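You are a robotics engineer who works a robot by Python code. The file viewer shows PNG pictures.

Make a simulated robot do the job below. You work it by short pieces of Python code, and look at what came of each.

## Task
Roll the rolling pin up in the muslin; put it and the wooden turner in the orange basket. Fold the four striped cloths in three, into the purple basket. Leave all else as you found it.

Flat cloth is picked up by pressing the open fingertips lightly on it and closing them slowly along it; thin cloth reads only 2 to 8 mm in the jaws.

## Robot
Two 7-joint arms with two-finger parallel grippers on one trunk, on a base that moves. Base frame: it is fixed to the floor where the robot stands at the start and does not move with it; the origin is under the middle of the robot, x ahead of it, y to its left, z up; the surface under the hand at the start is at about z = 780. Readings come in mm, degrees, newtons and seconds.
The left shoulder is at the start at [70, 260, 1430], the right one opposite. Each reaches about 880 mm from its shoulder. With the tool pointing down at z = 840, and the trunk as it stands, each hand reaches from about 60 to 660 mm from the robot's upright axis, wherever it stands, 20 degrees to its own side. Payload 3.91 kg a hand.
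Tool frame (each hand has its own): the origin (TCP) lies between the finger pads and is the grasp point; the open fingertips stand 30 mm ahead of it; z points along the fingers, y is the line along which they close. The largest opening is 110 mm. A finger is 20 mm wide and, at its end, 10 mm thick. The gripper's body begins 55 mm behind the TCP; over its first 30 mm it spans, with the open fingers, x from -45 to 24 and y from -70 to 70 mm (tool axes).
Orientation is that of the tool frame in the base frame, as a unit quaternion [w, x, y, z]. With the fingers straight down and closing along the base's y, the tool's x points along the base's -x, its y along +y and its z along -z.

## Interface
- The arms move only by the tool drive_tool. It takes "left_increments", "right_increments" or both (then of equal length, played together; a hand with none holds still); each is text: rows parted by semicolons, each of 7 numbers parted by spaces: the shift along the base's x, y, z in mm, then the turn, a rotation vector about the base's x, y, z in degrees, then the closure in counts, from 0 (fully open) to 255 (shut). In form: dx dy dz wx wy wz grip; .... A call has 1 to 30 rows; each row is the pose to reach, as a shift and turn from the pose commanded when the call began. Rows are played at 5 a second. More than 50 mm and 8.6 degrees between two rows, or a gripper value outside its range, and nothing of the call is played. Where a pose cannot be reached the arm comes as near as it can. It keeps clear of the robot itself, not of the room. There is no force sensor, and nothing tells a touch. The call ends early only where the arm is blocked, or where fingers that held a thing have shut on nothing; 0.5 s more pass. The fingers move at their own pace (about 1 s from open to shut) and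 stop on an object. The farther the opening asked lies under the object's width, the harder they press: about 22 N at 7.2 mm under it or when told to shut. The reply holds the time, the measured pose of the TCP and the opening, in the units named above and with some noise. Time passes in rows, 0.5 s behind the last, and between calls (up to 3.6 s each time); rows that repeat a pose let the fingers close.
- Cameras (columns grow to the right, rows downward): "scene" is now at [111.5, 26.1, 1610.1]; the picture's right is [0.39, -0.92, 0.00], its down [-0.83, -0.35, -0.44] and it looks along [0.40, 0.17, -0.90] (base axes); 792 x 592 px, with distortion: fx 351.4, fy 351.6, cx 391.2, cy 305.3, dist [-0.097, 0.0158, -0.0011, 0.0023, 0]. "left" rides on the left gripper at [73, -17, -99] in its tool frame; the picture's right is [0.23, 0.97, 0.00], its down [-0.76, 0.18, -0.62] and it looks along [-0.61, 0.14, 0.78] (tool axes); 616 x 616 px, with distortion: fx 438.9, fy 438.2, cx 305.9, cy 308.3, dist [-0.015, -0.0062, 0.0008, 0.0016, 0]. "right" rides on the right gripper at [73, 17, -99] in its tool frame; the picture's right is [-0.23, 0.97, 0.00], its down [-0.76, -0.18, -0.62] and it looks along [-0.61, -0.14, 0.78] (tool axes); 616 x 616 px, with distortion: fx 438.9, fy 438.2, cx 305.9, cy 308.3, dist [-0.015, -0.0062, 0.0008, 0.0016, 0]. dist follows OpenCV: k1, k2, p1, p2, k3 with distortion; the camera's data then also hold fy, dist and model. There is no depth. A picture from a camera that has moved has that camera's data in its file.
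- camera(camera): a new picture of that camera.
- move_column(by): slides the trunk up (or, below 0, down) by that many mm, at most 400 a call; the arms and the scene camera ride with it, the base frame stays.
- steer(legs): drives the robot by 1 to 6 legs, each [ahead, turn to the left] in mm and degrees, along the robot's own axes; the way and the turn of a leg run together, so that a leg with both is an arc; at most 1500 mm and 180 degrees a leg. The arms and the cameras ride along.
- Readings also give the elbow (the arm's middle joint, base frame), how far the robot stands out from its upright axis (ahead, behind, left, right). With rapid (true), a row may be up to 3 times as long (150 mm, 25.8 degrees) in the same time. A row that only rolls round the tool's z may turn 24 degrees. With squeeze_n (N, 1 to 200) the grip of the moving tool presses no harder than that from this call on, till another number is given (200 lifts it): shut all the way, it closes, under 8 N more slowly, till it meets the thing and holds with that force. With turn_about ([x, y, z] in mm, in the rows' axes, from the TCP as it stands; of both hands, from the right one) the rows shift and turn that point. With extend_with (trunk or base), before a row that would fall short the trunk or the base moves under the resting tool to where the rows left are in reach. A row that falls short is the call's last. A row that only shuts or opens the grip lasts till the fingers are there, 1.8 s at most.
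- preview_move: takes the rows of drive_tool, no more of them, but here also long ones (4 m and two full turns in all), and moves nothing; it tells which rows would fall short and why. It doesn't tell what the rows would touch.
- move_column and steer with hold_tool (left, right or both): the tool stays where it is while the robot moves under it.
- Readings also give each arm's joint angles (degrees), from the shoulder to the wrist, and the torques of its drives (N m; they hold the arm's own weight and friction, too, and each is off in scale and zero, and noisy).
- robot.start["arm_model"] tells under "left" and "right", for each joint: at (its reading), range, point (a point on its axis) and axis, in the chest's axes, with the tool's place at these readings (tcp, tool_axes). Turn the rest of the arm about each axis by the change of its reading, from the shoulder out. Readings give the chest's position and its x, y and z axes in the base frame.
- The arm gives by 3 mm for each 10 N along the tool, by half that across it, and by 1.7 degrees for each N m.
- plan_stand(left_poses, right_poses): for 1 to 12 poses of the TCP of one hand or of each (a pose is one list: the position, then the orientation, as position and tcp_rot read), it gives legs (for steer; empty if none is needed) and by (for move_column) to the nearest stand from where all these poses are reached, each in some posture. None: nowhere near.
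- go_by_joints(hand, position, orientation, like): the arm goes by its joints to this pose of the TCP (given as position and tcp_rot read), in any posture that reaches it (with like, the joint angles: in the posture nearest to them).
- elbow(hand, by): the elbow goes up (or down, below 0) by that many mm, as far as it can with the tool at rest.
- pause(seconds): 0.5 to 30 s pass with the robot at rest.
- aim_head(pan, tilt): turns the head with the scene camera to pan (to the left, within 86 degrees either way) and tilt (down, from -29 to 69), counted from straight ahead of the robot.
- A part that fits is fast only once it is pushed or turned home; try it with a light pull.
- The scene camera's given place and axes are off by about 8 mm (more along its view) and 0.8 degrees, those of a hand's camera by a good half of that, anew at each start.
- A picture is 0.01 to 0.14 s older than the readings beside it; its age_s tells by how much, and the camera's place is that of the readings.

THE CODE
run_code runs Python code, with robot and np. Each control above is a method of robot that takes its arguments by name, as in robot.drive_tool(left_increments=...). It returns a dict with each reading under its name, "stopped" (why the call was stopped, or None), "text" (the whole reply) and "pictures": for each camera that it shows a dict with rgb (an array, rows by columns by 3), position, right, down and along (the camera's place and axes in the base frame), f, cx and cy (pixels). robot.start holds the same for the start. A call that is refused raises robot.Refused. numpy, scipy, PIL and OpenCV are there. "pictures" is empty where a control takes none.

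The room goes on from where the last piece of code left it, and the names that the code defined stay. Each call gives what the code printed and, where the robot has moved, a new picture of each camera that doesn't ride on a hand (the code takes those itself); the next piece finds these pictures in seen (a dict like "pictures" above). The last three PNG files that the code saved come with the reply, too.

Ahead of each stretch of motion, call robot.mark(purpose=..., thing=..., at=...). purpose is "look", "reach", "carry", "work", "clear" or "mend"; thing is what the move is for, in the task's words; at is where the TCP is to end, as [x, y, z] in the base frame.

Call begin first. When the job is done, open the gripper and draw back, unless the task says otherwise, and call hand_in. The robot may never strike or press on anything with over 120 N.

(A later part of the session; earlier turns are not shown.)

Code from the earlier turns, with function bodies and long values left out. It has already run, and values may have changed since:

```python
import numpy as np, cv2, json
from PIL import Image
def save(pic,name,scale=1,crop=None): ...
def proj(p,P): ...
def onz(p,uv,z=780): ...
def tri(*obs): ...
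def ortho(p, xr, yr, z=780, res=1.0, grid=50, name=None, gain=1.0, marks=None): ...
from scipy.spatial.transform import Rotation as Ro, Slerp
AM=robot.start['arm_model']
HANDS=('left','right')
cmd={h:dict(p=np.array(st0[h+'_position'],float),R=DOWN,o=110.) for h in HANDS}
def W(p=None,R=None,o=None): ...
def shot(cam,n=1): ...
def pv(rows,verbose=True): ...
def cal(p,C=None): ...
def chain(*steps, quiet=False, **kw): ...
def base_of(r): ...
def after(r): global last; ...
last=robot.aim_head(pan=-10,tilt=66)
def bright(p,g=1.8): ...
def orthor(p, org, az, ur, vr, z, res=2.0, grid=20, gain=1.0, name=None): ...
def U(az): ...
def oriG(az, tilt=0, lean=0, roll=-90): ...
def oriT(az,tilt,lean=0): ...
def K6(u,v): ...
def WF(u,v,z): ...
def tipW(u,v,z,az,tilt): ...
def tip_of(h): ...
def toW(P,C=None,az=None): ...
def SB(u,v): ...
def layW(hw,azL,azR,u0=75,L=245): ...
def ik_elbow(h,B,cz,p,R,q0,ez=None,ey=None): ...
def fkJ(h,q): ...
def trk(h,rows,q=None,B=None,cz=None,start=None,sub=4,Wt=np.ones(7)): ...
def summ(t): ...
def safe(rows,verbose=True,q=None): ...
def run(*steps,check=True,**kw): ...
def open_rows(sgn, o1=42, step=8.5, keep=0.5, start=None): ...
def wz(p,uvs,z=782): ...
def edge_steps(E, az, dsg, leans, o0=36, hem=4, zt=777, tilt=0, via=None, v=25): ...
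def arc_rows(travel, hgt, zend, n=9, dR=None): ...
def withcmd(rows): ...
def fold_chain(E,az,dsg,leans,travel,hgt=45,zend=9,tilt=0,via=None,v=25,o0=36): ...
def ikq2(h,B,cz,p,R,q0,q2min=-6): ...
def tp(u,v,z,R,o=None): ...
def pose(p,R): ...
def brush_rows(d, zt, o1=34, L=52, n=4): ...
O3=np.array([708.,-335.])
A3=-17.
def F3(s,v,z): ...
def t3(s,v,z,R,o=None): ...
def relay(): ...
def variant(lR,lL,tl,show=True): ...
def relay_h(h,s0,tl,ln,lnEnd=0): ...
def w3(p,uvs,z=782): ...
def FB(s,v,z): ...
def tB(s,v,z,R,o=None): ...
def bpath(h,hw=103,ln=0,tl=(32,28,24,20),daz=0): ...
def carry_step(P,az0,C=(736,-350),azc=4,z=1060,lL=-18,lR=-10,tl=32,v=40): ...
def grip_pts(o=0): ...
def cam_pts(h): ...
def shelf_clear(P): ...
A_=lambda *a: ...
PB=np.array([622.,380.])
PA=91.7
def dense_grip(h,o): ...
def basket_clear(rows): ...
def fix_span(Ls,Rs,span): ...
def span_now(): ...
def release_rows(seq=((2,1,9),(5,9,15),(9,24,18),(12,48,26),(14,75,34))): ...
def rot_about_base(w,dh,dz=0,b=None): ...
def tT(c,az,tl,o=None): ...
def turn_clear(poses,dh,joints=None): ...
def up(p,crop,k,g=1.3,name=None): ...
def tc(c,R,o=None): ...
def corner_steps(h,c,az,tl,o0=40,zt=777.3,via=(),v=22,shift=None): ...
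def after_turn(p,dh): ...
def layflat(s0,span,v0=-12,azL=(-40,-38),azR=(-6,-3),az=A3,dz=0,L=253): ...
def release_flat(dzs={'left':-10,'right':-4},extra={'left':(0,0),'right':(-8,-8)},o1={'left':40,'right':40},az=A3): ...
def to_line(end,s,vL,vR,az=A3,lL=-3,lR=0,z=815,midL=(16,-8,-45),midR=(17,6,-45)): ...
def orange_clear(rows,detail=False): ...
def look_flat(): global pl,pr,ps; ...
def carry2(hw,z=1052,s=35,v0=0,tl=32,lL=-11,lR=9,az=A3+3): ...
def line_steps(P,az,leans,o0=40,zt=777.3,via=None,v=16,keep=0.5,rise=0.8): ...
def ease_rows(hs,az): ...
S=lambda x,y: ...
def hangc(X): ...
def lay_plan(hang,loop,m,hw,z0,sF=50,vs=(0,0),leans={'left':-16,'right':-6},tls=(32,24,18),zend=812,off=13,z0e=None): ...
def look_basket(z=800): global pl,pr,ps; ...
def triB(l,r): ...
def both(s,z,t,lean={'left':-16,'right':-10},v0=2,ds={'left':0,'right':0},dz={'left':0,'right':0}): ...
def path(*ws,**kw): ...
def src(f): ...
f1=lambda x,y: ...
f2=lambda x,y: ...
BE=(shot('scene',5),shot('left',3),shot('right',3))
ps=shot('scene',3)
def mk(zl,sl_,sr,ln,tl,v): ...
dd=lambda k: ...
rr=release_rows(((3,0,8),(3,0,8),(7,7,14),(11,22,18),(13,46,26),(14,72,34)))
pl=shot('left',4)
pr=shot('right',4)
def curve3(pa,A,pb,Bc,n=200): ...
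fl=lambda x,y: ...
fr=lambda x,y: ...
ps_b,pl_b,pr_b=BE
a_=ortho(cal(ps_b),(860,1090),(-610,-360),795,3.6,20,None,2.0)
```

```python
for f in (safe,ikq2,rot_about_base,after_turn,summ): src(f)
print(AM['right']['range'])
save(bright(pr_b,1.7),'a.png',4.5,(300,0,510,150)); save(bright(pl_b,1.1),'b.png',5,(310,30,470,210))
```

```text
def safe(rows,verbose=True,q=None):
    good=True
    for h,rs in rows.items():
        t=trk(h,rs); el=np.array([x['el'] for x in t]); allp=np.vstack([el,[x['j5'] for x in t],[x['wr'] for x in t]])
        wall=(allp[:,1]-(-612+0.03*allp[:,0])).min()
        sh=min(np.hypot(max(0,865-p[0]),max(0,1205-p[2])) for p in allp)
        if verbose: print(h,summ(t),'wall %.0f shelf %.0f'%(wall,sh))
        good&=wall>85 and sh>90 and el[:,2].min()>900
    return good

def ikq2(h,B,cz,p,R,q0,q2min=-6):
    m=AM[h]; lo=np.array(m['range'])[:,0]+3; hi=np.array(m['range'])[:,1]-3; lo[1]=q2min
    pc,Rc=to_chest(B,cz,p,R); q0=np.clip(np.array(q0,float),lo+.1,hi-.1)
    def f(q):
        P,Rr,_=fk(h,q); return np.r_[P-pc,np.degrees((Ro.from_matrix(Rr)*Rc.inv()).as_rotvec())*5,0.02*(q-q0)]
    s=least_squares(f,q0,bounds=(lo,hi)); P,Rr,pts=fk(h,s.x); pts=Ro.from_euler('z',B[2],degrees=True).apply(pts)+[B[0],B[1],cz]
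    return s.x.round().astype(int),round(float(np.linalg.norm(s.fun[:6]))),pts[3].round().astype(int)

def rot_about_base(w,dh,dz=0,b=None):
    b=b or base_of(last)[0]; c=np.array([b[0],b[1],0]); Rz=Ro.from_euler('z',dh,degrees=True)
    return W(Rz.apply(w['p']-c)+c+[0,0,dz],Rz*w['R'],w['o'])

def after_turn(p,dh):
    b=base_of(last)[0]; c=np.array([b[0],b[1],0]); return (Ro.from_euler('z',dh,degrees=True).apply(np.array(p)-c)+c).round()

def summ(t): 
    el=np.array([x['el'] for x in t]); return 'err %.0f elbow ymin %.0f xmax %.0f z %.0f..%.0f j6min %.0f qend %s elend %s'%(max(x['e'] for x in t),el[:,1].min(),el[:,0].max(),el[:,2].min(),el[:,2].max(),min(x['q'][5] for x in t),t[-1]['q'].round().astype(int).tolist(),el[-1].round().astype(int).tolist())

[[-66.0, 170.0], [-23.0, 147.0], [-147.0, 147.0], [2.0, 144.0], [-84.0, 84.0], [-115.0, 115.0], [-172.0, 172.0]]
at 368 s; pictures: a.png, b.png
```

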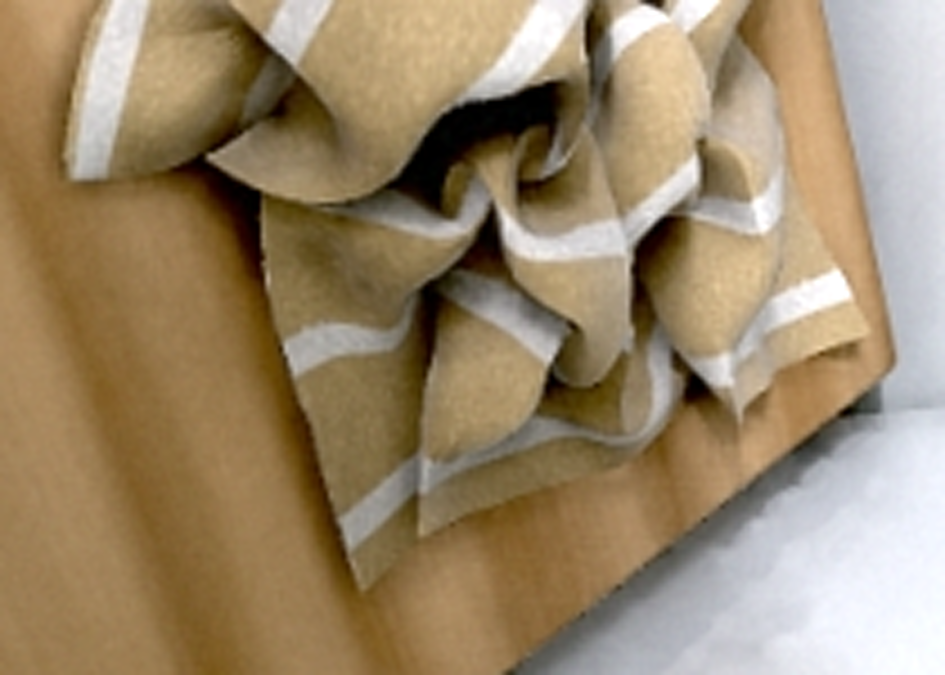

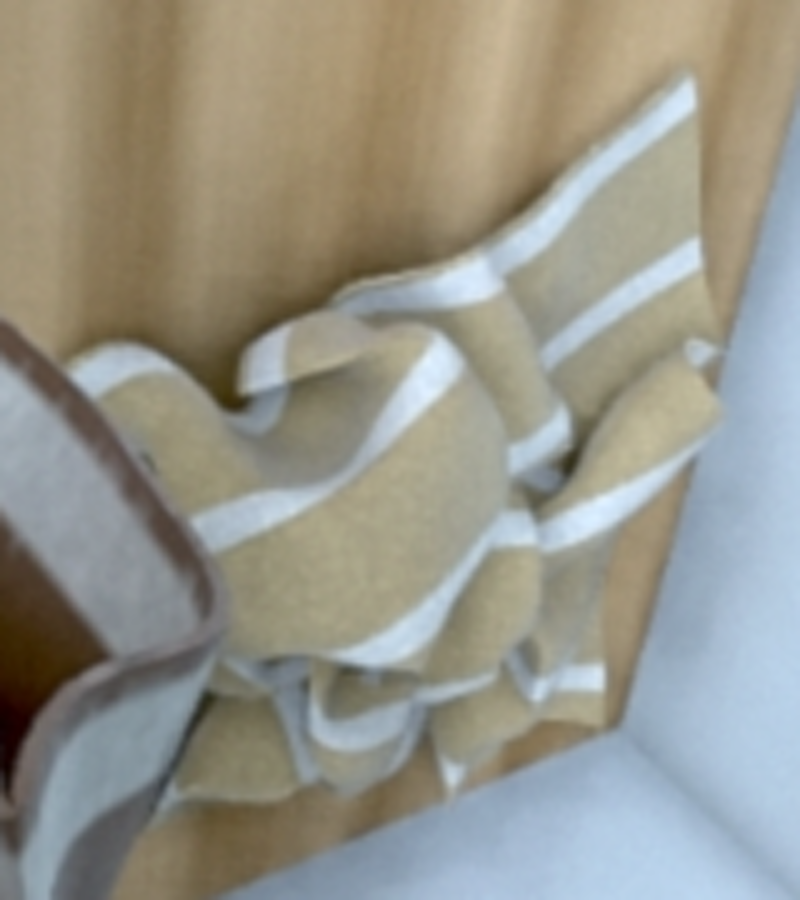

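```python
print(onz(cal(pr_b),np.array([(380.4,130.8),(315.3,39.7),(317,22),(322,0),(345,36),(358,44),(393,119)]),782).round(0).tolist())
print('table right edge',onz(cal(pr_b),np.array([(413,149),(496,84)]),779.5).round(0).tolist())
def press_pose(c,R,o=4,zt=779.3,r=2.5):
    # TCP: the lowest point of the (nearly shut) fingertips lies at height zt; c = middle of the contact line
    hw=o/2+10
    P=R.apply([(x,y,30-r) for x in (-10+r,10-r) for y in (-hw+r,hw-r)]); zmin=P[:,2].min()-r
    wgt=np.exp(-(P[:,2]-P[:,2].min())/1.5); m=(P*wgt[:,None]).sum(0)/wgt.sum()
    return W(np.array([c[0]-m[0],c[1]-m[1],zt-zmin]),R,o)
Bw=(291,-123,-22.4)
qR=[20,0,-15,70,20,-60,60]; qL=[25,0,-45,70,-20,-60,60]
for dz in (-95,-130,-160):
    cz=1429+dz; print('trunk',dz)
    for tl in (30,36,42):
        w=press_pose((950,-517),oriG(-18,tl,0)); print('  R',tl,ikq2('right',Bw,cz,w['p'],w['R'],qR))
    for tl in (18,25,32):
        w=press_pose((920,-416),oriT(-46,tl)); print('  L',tl,ikq2('left',Bw,cz,w['p'],w['R'],qL))
    for h,s,v,q in (('left',-130,105,[8,0,-30,85,-60,-85,0]),('right',-130,-125,[0,0,-25,90,50,-85,60]),('left',-55,95,[8,0,-30,85,-60,-85,0]),('right',-55,-107,[0,0,-25,90,50,-85,60])):
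        w=t3(s,v,779,oriG(A3-3,0,0)); print('  ',h,s,ikq2(h,Bw,cz,w['p'],w['R'],q))
```

```text
[[942.0, -530.0, 782.0], [909.0, -423.0, 782.0], [917.0, -411.0, 782.0], [930.0, -398.0, 782.0], [940.0, -434.0, 782.0], [950.0, -446.0, 782.0], [962.0, -528.0, 782.0]]
table right edge [[976.0, -571.0, 780.0], [1118.0, -567.0, 780.0]]
trunk -95
  R 30 (array([ 53,  -6, -35,  16, -13, -36, 129]), 15, array([ 570, -457, 1130]))
  R 36 (array([ 52,  -6, -42,  16, -10, -29, 133]), 4, array([ 566, -453, 1124]))
  R 42 (array([ 46,  -6, -31,  24,   1, -29, 118]), 0, array([ 542, -448, 1091]))
  L 18 (array([ 54,  -6, -59,  33, -40, -39,  66]), 51, array([ 716,  -88, 1125]))
  L 25 (array([ 53,  -6, -65,  33, -34, -35,  67]), 31, array([ 713,  -89, 1121]))
  L 32 (array([ 53,  -6, -71,  33, -27, -30,  68]), 14, array([ 709,  -88, 1116]))
   left -130 (array([  -5,   -6,  -24,  105,  -30, -105,  -34]), 0, array([433,  43, 958]))
   right -130 (array([   2,   14,  -42,  109,   46, -106,   85]), 0, array([ 261, -469,  963]))
   left -55 (array([   6,   -6,  -27,   94,  -12, -102,  -48]), 0, array([496,  16, 964]))
   right -55 (array([  11,    6,  -39,   96,   49, -106,   78]), 0, array([ 336, -446,  967]))
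trunk -130
  R 30 (array([ 54,  -6, -30,  21, -12, -42, 124]), 0, array([ 571, -461, 1099]))
  R 36 (array([ 45,  -6, -23,  35,   0, -44, 110]), 0, array([ 539, -451, 1053]))
  R 42 (array([ 40,  -6, -21,  41,   5, -40, 105]), 0, array([ 520, -444, 1031]))
  L 18 (array([ 57,  -6, -59,  34, -45, -40,  71]), 41, array([ 726,  -92, 1107]))
  L 25 (array([ 56,  -6, -64,  35, -39, -37,  70]), 20, array([ 723,  -92, 1102]))
  L 32 (array([ 55,  -6, -67,  36, -31, -34,  69]), 1, array([ 717,  -91, 1094]))
   left -130 (array([  -4,   -6,  -27,  111,  -21, -111,  -41]), 0, array([435,  41, 923]))
   right -130 (array([   3,   15,  -41,  116,   38, -112,   93]), 0, array([ 264, -481,  930]))
   left -55 (array([   7,   -6,  -29,  100,   -6, -109,  -53]), 0, array([500,  13, 930]))
   right -55 (array([  13,    9,  -41,  102,   44, -112,   85]), 0, array([ 340, -467,  937]))
trunk -160
  R 30 (array([ 48,  -6, -20,  36,  -5, -54, 112]), 0, array([ 552, -458, 1040]))
  R 36 (array([ 43,  -6, -20,  44,   2, -52, 105]), 0, array([ 530, -449, 1013]))
  R 42 (array([ 38,  -6, -19,  49,   6, -47, 101]), 0, array([ 512, -442,  993]))
  L 18 (array([ 60,  -6, -60,  35, -50, -40,  76]), 34, array([ 735,  -97, 1095]))
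  L 25 (array([ 59,  -6, -63,  37, -44, -38,  75]), 13, array([ 731,  -96, 1088]))
  L 32 (array([ 47,  -6, -45,  46, -27, -50,  48]), 0, array([ 700,  -77, 1032]))
   left -130 (array([  -1,    0,  -38,  115,    0, -112,  -49]), 15, array([467,  67, 890]))
   right -130 (array([  -6,    2,  -17,  121,    0, -112,  105]), 15, array([ 246, -390,  890]))
   left -55 (array([   8,   -5,  -31,  103,    0, -112,  -55]), 8, array([508,  15, 901]))
   right -55 (array([   6,   -2,  -18,  108,    0, -112,  105]), 11, array([ 325, -397,  896]))
at 368 s; pictures: none, as the robot has not moved
```

```python
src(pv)
def rollG(az,tilt,roll,lean=0): return oriG(az,tilt,lean,roll=roll)
def drag_plan(cL,cR,zl=779.3,zr=779.3,sE=-116,vE=(106,-121),azR=(-12,-26),tlR=41,azL=-44,tlL=30,L1=(196,66)):
    pL=lambda c,az,tl,ro,z=zl: press_pose(c,rollG(az,tl,ro),4,z); pR=lambda c,az,tl,ln=0,z=zr: press_pose(c,oriG(az,tl,ln),4,z)
    l0=[pL(cL,azL,tlL,0,z=797),pL(cL,azL,tlL,0)]
    c1=F3(L1[0],L1[1],0)[:2]; l1=[pL((np.array(cL)+c1)/2,azL+1,tlL-2,-18),pL(c1,azL+3,tlL-4,-38)]
    sR,vR=toW(np.array([[cR[0],cR[1],0.]]),O3,A3)[0][:2]
    l2=[pL(F3(180,78,0),azL+6,tlL-7,-48),pL(F3(130,98,0),azL+12,tlL-13,-64),pL(F3(40,vE[0],0),-25,8,-82),pL(F3(-40,vE[0],0),-21,3,-90),pL(F3(sE,vE[0],0),-20,3,-90)]
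    r2=[pR(F3(sR-65,vR-5,0),azR[0]-3,tlR-6),pR(F3(140,vR-13,0),azR[0]-7,tlR-16),pR(F3(33,vE[1],0),azR[1]+2,12),pR(F3(-50,vE[1],0),azR[1],5),pR(F3(sE-10,vE[1],0),azR[1],4)]
    r0=[pR(np.array(cR)-U(azR[0])[:2]*12,azR[0],tlR,z=792),pR(cR,azR[0],tlR)]
    return l0,l1,r0,l2,r2
l0,l1,r0,l2,r2=drag_plan((926,-416),(950,-510))
hov={'left':press_pose((885,-378),oriT(-44,30),4,830),'right':press_pose((745,-465),oriG(-14,30,0),4,845)}
hovR2=press_pose((905,-500),oriG(-12,41,0),4,815)
DZ=105; dh=-22.4-base_of(last)[0][2]; print(dh)
vt=lambda ws:[rot_about_base(w,-dh,DZ) for w in ws]
pre={h:vt([hov[h]])[0] for h in HANDS}
print({h:pre[h]['p'].round() for h in HANDS},{h:cmd[h]['p'].round() for h in HANDS},turn_clear(pre,dh))
steps=[dict(left=[pre['left']],right=[pre['right']],v=40),dict(left=vt(l0),v=25),dict(left=vt(l1),right=vt([hovR2]),v=30),dict(right=vt(r0),v=20),dict(left=vt(l2),right=vt(r2),v=34)]
rows=chain(*steps,dry=True)
def trk_virtual(rows,dh,dz):
    b=base_of(last)[0]; c=np.array([b[0],b[1],0]); Rz=Ro.from_euler('z',dh,degrees=True)
    for h in rows:
        t=trk(h,rows[h]); f=lambda p:Rz.apply(p-c)+c-[0,0,dz]
        P=np.array([[f(x[k]) for k in ('el','j5','wr')] for x in t]); wall=(P[...,1]+612-0.03*P[...,0]).min(1)
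        print(h,'err',round(max(x['e'] for x in t)),'wall min',wall.min().round(),'at',wall.argmin(),'elbow z',P[:,0,2].min().round(),P[:,0,2].max().round())
        for i in range(0,len(t),4): print('   ',i,t[i]['q'].round().astype(int).tolist(),P[i,0].round().tolist())
trk_virtual(rows,dh,DZ)
```

```text
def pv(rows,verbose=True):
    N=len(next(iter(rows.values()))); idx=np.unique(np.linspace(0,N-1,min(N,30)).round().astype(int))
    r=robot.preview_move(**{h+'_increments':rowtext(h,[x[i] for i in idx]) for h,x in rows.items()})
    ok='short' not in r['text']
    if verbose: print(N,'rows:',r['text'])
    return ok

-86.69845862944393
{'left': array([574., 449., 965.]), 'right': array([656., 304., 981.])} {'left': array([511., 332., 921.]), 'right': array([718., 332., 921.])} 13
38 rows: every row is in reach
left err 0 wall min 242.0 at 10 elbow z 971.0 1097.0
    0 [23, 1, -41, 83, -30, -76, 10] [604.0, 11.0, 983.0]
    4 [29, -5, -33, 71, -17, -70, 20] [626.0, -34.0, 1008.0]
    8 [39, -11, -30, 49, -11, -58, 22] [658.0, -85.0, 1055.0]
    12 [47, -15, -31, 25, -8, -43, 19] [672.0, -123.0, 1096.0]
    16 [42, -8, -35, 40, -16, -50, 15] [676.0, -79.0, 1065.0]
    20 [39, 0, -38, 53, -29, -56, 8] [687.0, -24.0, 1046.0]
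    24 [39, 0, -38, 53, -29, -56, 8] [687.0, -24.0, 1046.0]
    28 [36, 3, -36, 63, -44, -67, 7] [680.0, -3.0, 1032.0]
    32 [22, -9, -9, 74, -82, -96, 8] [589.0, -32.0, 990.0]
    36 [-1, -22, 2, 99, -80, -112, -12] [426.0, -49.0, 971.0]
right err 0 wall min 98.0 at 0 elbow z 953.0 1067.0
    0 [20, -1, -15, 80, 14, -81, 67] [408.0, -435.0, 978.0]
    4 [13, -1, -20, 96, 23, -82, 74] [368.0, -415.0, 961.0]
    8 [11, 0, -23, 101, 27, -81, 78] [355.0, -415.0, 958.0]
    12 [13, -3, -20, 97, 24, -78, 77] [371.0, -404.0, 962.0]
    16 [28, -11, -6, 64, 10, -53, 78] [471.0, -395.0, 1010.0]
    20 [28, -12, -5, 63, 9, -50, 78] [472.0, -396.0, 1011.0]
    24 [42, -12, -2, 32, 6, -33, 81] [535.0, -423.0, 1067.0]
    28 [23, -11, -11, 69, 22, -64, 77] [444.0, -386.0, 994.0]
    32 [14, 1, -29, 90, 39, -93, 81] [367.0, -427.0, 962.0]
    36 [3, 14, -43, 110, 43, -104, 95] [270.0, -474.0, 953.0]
at 368 s; pictures: scene
```

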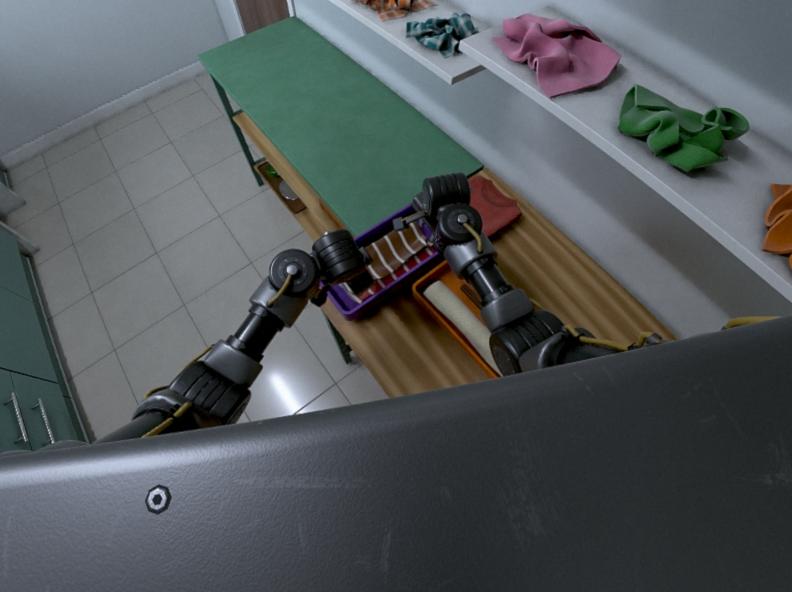

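```python
hov={'left':press_pose((856,-350),oriT(-44,32),4,822),'right':press_pose((742,-466),oriG(-14,30,0),4,835)}
pre={h:vt([hov[h]])[0] for h in HANDS}; tcl=turn_clear(pre,dh); print(tcl); assert tcl>25
st=dict(left=[pre['left']],right=[pre['right']],v=36)
rows=chain(st,dry=True); print(basket_clear(rows),orange_clear(rows))
robot.mark(purpose='reach',thing='beige striped cloth',at=hov['left']['p'].round().tolist())
run(st)
psB=shot('scene',4); orthor(psB,PB,PA,(-100,100),(-190,190),810,3,20,1.8,'b.png')
after(robot.steer(legs=[[0,dh+0.7]]))
```

```text
56
7 rows: every row is in reach
{'left': np.float64(54.7), 'right': np.float64(52.2)} {'left': 113.4, 'right': 68.3}
7 rows: every row is in reach
left err 0 elbow ymin 195 xmax 199 z 1087..1098 j6min -76 qend [25, -3, -33, 77, -12, -68, 25] elend [199, 202, 1098] wall 802 shelf 405
right err 0 elbow ymin -81 xmax 609 z 1061..1083 j6min -81 qend [10, -1, -22, 100, 26, -80, 77] elend [578, -81, 1061] wall 514 shelf 208
left t 370.3 [543.8 421.5 956.8] err [ 0.4 -0.   0. ] [ 0.1  0.  -0.1] open 5.2 elbow [199.0, 202.0, 1098.0] q [25.2, -2.9, -33.3, 77.2, -11.3, -68.0, 24.8]
right t 370.3 [656.9 301.2 970.6] err [-0.1 -0.1 -0.5] [ 0.3 -0.  -0.1] open 3.1 elbow [576.0, -81.0, 1061.0] q [9.7, -1.5, -21.7, 100.3, 26.3, -79.4, 76.8]
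None base [ 291.2 -123.2  -21.5] 1428.3 [291.4, -121.7, -21.5] out [630.0, 280.0, 320.0, 320.0]
left t 374.5 [ 852.4 -335.1  957.1] err [0. 0. 0.] [0. 0. 0.] open 5.2 elbow [609.0, -8.0, 1098.0] q [25.1, -2.9, -33.3, 77.4, -11.3, -68.2, 24.8]
right t 374.5 [ 741.6 -457.3  971.2] err [0. 0. 0.] [0. 0. 0.] open 3.1 elbow [354.0, -405.0, 1061.0] q [9.7, -1.5, -21.7, 100.3, 26.4, -79.5, 76.7]
at 375 s; pictures: scene, b.png
```

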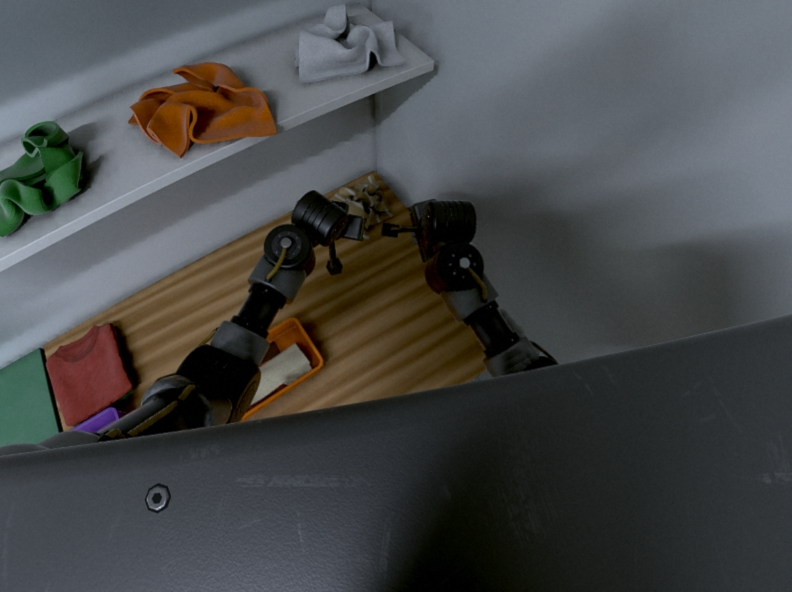

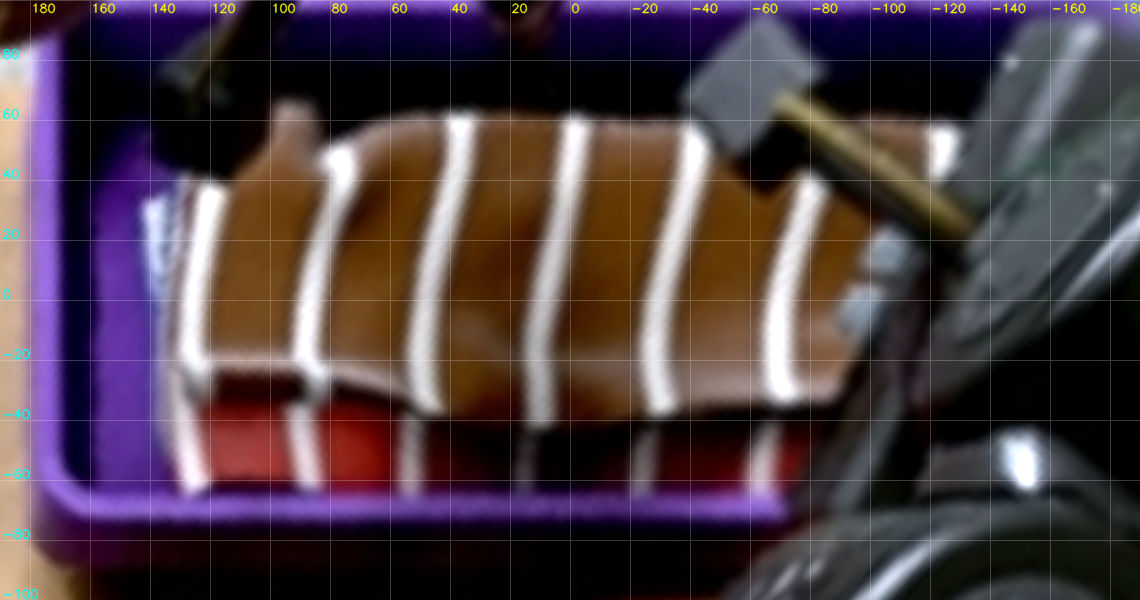

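```python
plH=shot('left',3); prH=shot('right',3)
robot.mark(purpose='reach',thing='beige striped cloth',at=hov['left']['p'].round().tolist())
after(robot.move_column(by=-105))
pl=shot('left',3); pr=shot('right',3)
Image.fromarray(np.hstack([bright(plH,1.2)[::-1,::-1],bright(prH,1.5)])).save('a.png')
up(pl,(100,100,520,460),2.4,1.2,'b.png'); save(bright(pr,1.5),'c.png',1.6)
```

```text
None base [ 290.8 -123.6  -21.5] 1323.4 [291.4, -121.7, -21.5] out [630.0, 280.0, 320.0, 320.0]
left t 376.4 [ 852.5 -335.2  852.6] err [0. 0. 0.] [0. 0. 0.] open 5.2 elbow [609.0, -8.0, 993.0] q [25.1, -2.9, -33.2, 77.4, -11.3, -68.1, 24.7]
right t 376.4 [ 741.8 -457.5  866.8] err [0. 0. 0.] [0. 0. 0.] open 3.1 elbow [354.9, -406.0, 956.0] q [9.8, -1.4, -21.8, 100.4, 26.2, -79.5, 77.0]
at 376 s; pictures: scene, a.png, b.png, c.png
```

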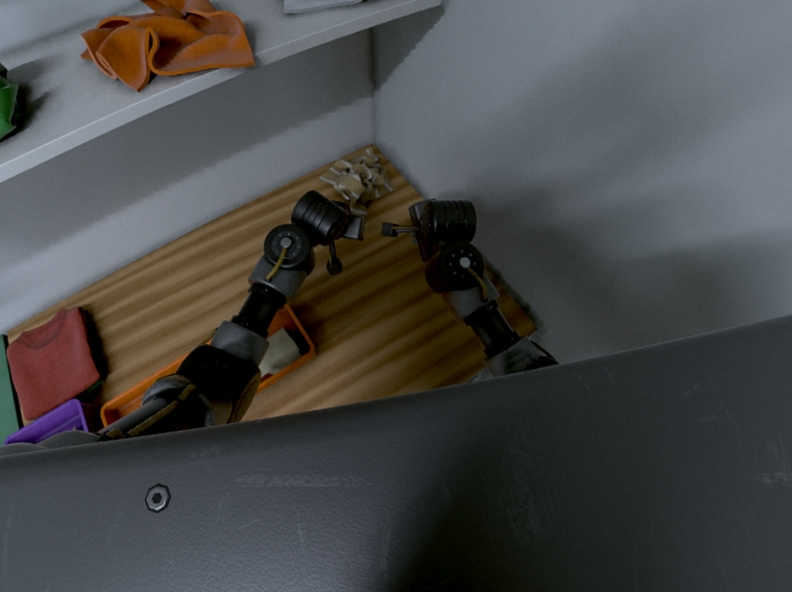

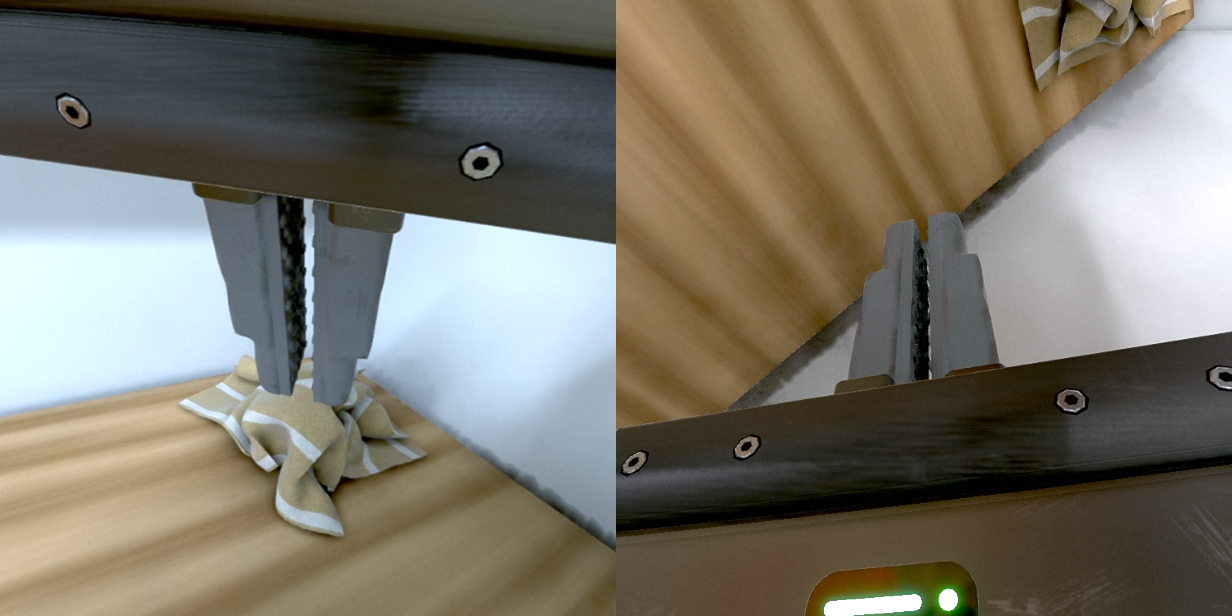

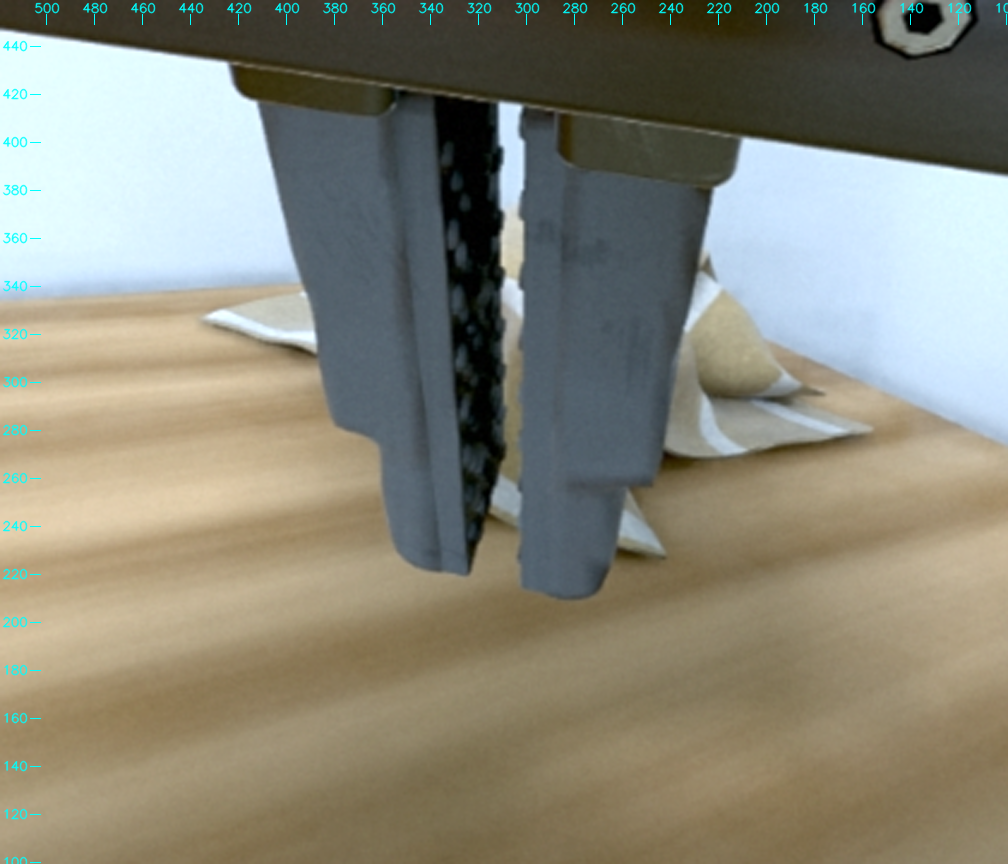

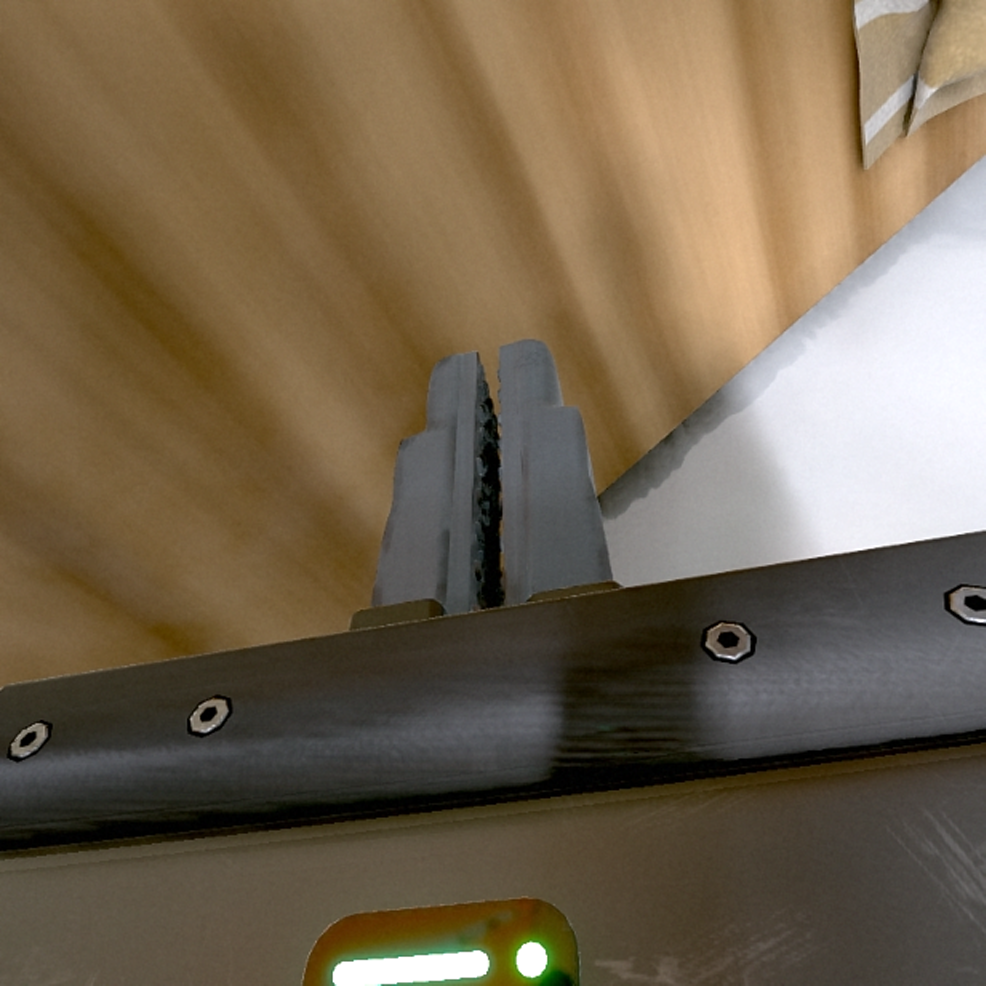

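```python
up(plH,(170,60,450,280),3.8,1.2,'a.png')
F=lambda x,y:(615-x,615-y)
print('L corner',tri((cal(plH),F(343,537)),(cal(pl),(242,227)),(cal(pr_b),(315.3,39.7))))
print('R corner',tri((cal(plH),F(428,455)),(cal(pl),(156,280)),(cal(prH),(1040-616,92)),(cal(pr),(866/1.6,170/1.6)),(cal(pr_b),(380.4,130.8))))
print('R fold tip',tri((cal(plH),F(411,437)),(cal(pl),(176,295.5)),(cal(prH),(1059-616,74)),(cal(pr),(908/1.6,136/1.6)),(cal(pr_b),(393,119))))
ortho(cal(plH),(890,1000),(-545,-380),783,6,10,'b.png',1.15); ortho(cal(prH),(920,1030),(-550,-470),783,7,10,'c.png',1.6)
```

```text
L corner (array([ 911.4, -423.2,  777.3]), [0.9, 0.6, 0.4])
R corner (array([ 943.6, -531.3,  780. ]), [1.1, 0.4, 0.7, 0.4, 0.3])
R fold tip (array([ 959.4, -526. ,  786.5]), [0.3, 0.4, 0.5, 0.1, 1.0])
at 376 s; pictures: a.png, b.png, c.png
```

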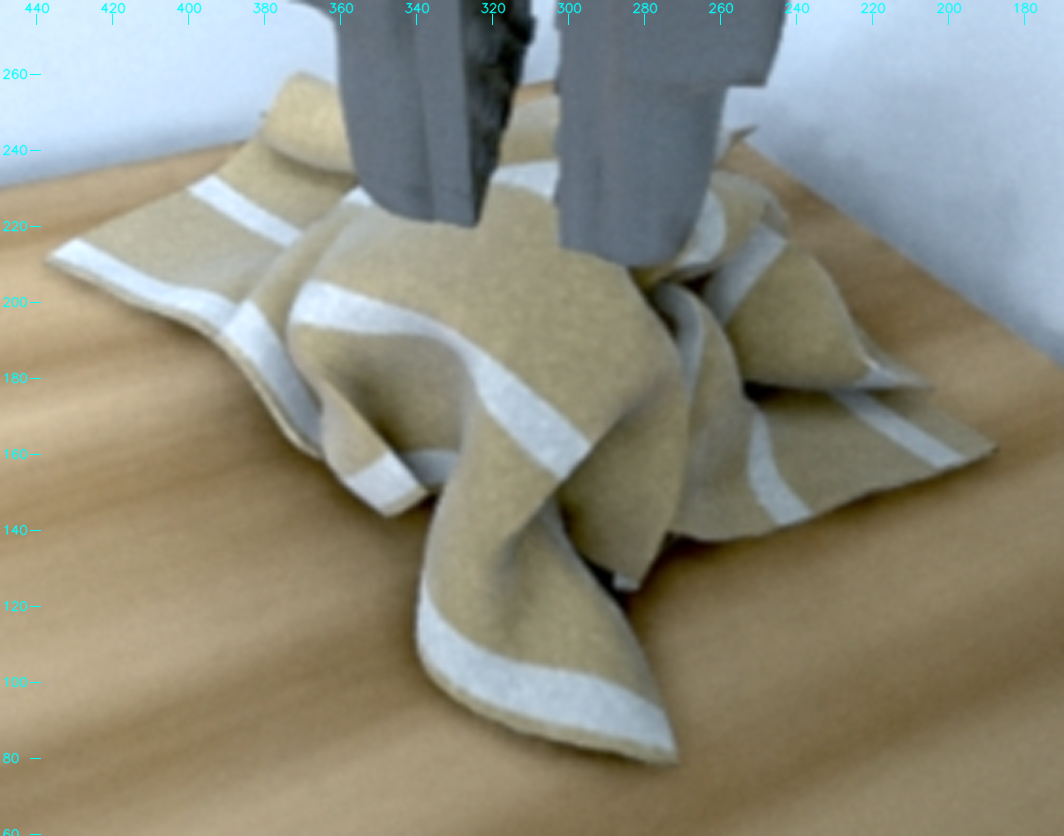

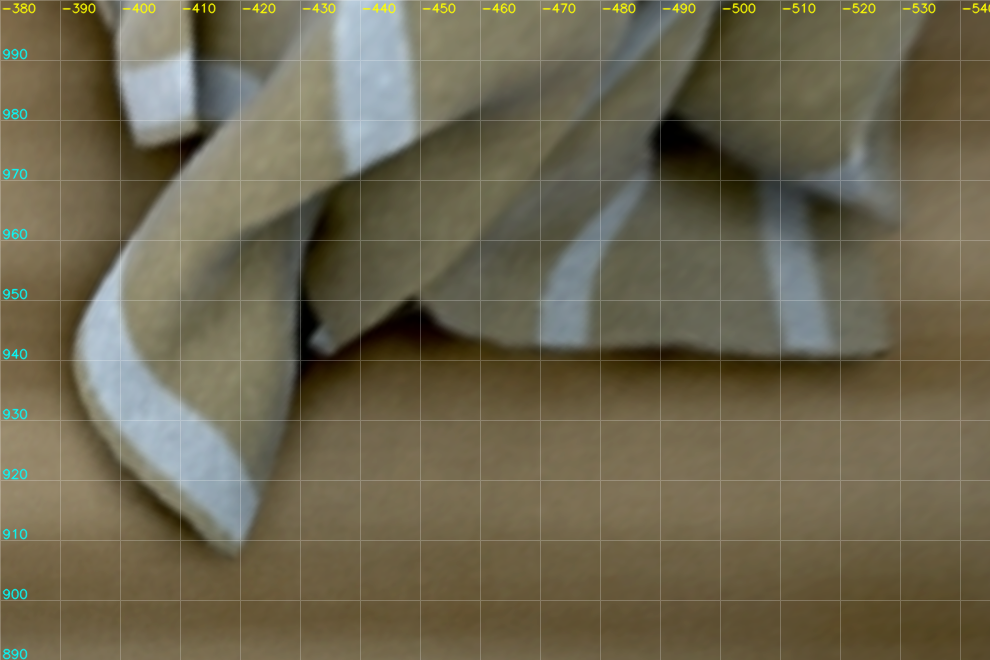

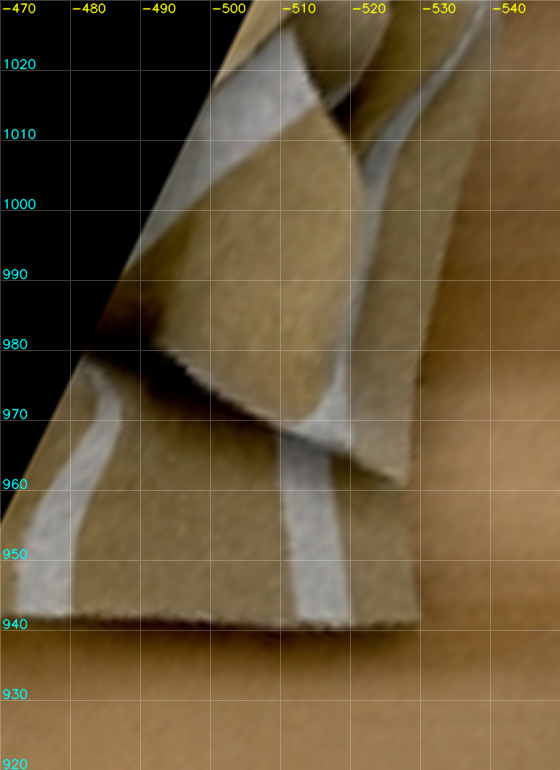

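```python
l0,l1,r0,l2,r2=drag_plan((927,-415.5),(950.5,-512),sE=-78,zl=779.0,zr=779.0)
l0[0]=press_pose((916,-405),oriT(-44,31),4,797)
robot.mark(purpose='reach',thing='beige striped cloth (left corner)',at=l0[-1]['p'].round().tolist())
run(dict(left=l0,v=20))
pl=shot('left',2); up(pl,(100,100,520,460),2.4,1.2,'b.png')
```

```text
7 rows: every row is in reach
left err 0 elbow ymin -137 xmax 674 z 998..1120 j6min -67 qend [51, -18, -30, 15, -7, -38, 19] elend [674, -137, 1120] wall 242 shelf 205
left t 379.0 [ 922.3 -411.4  812.2] err [ 0.6 -1.   3.1] [-0.4 -0.1  0.1] open 2.5 elbow [674.0, -133.0, 1115.0] q [49.9, -17.6, -29.7, 17.9, -7.5, -38.8, 19.3]
at 379 s; pictures: scene, b.png
```

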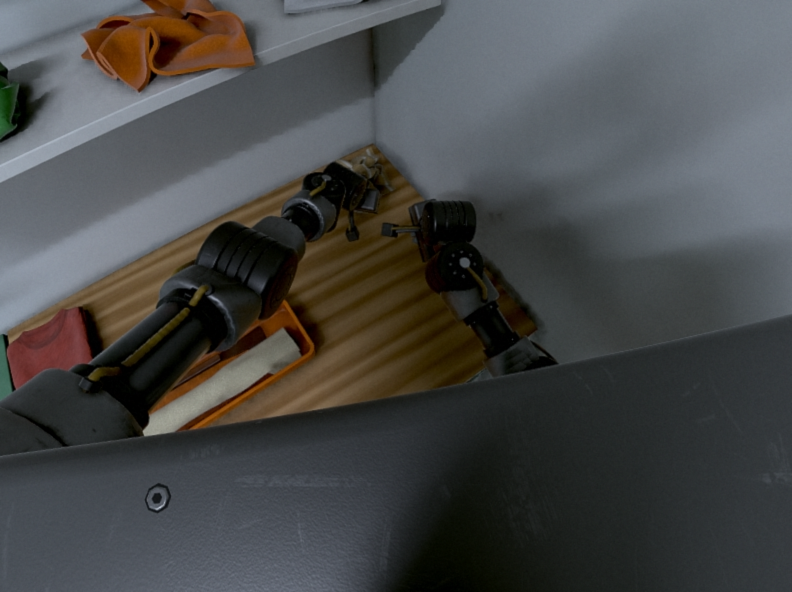

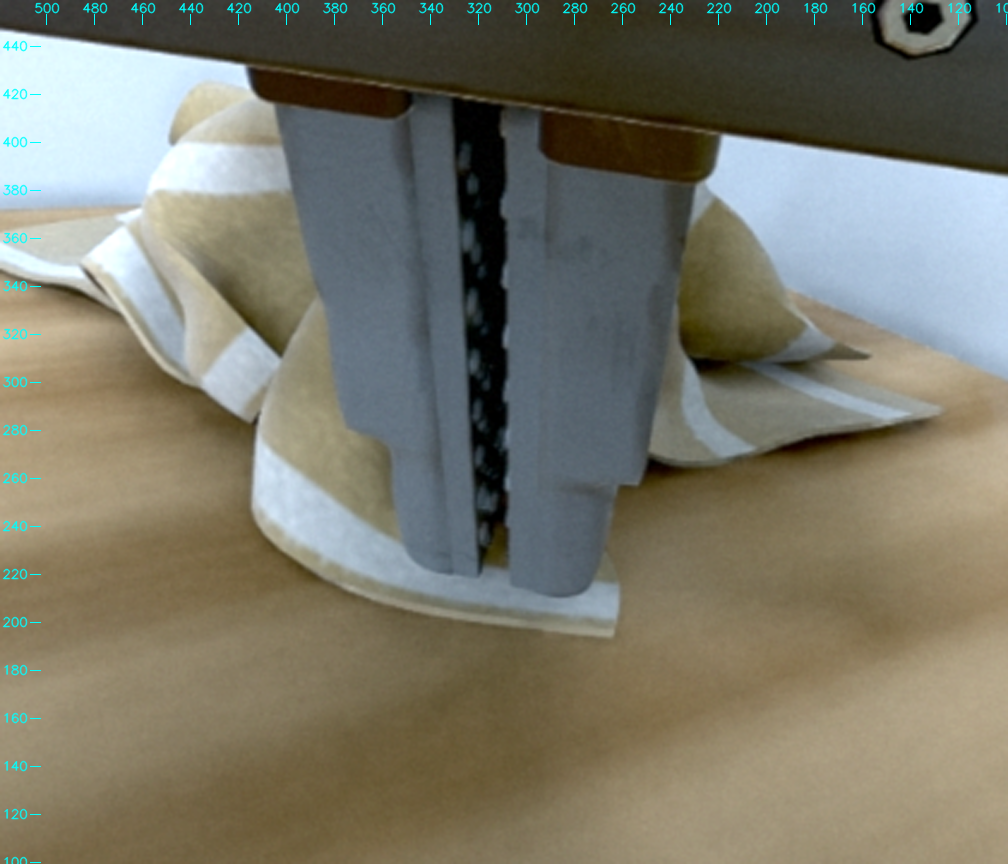

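```python
pL=lambda c,az,tl,z=779.7: press_pose(c,oriT(az,tl),4,z); pR=lambda c,az,tl,z=779.5: press_pose(c,oriG(az,tl,0),4,z)
c1=F3(196,66,0)[:2]; cL=np.array((927,-415.5))
l1=[pL((cL+c1)/2,-55,27),pL(c1,-67,22)]
hv=[pR((830,-488),-13,36,822),pR((912,-504),-12,41,800)]
st=dict(left=l1,right=hv,v=28)
rows=chain(st,dry=True); print(safe(rows))
robot.mark(purpose='work',thing='beige striped cloth (draw the left corner out)',at=l1[-1]['p'].round().tolist())
run(st)
pl=shot('left',2); pr=shot('right',2); ps=shot('scene',3)
Image.fromarray(np.hstack([bright(pl,1.2)[::-1,::-1],bright(pr,1.5)])).save('c.png'); ortho(cal(pr),(890,1030),(-560,-440),783,6,10,'b.png',1.5); ortho(cal(ps),(840,1130),(-590,-280),790,3,20,'a.png',2)
```

```text
8 rows: every row is in reach
left err 0 elbow ymin -124 xmax 694 z 1067..1106 j6min -54 qend [43, -4, -24, 40, -38, -54, 14] elend [694, -46, 1068] wall 248 shelf 199
right err 0 elbow ymin -400 xmax 481 z 958..1015 j6min -78 qend [29, -11, -3, 58, 7, -47, 78] elend [481, -399, 1015] wall 113 shelf 245
True
8 rows: every row is in reach
left err 0 elbow ymin -124 xmax 694 z 1067..1106 j6min -54 qend [43, -4, -24, 40, -38, -54, 14] elend [694, -46, 1068] wall 248 shelf 199
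right err 0 elbow ymin -400 xmax 481 z 958..1015 j6min -78 qend [29, -11, -3, 58, 7, -47, 78] elend [481, -399, 1015] wall 113 shelf 245
left t 381.7 [ 913.3 -327.5  812.8] err [ 0.  -1.7  2.3] [-0.5  0.1  0.2] open 3.0 elbow [694.0, -46.0, 1067.0] q [42.8, -4.3, -23.3, 40.9, -38.7, -54.3, 14.2]
right t 381.7 [ 900.9 -502.2  828.1] err [-0.5 -0.5 -1.4] [ 0.1 -0.1 -0.1] open 3.1 elbow [480.0, -404.0, 1014.0] q [29.2, -10.0, -4.3, 57.9, 6.5, -46.6, 80.4]
at 382 s; pictures: scene, c.png, b.png, a.png
```

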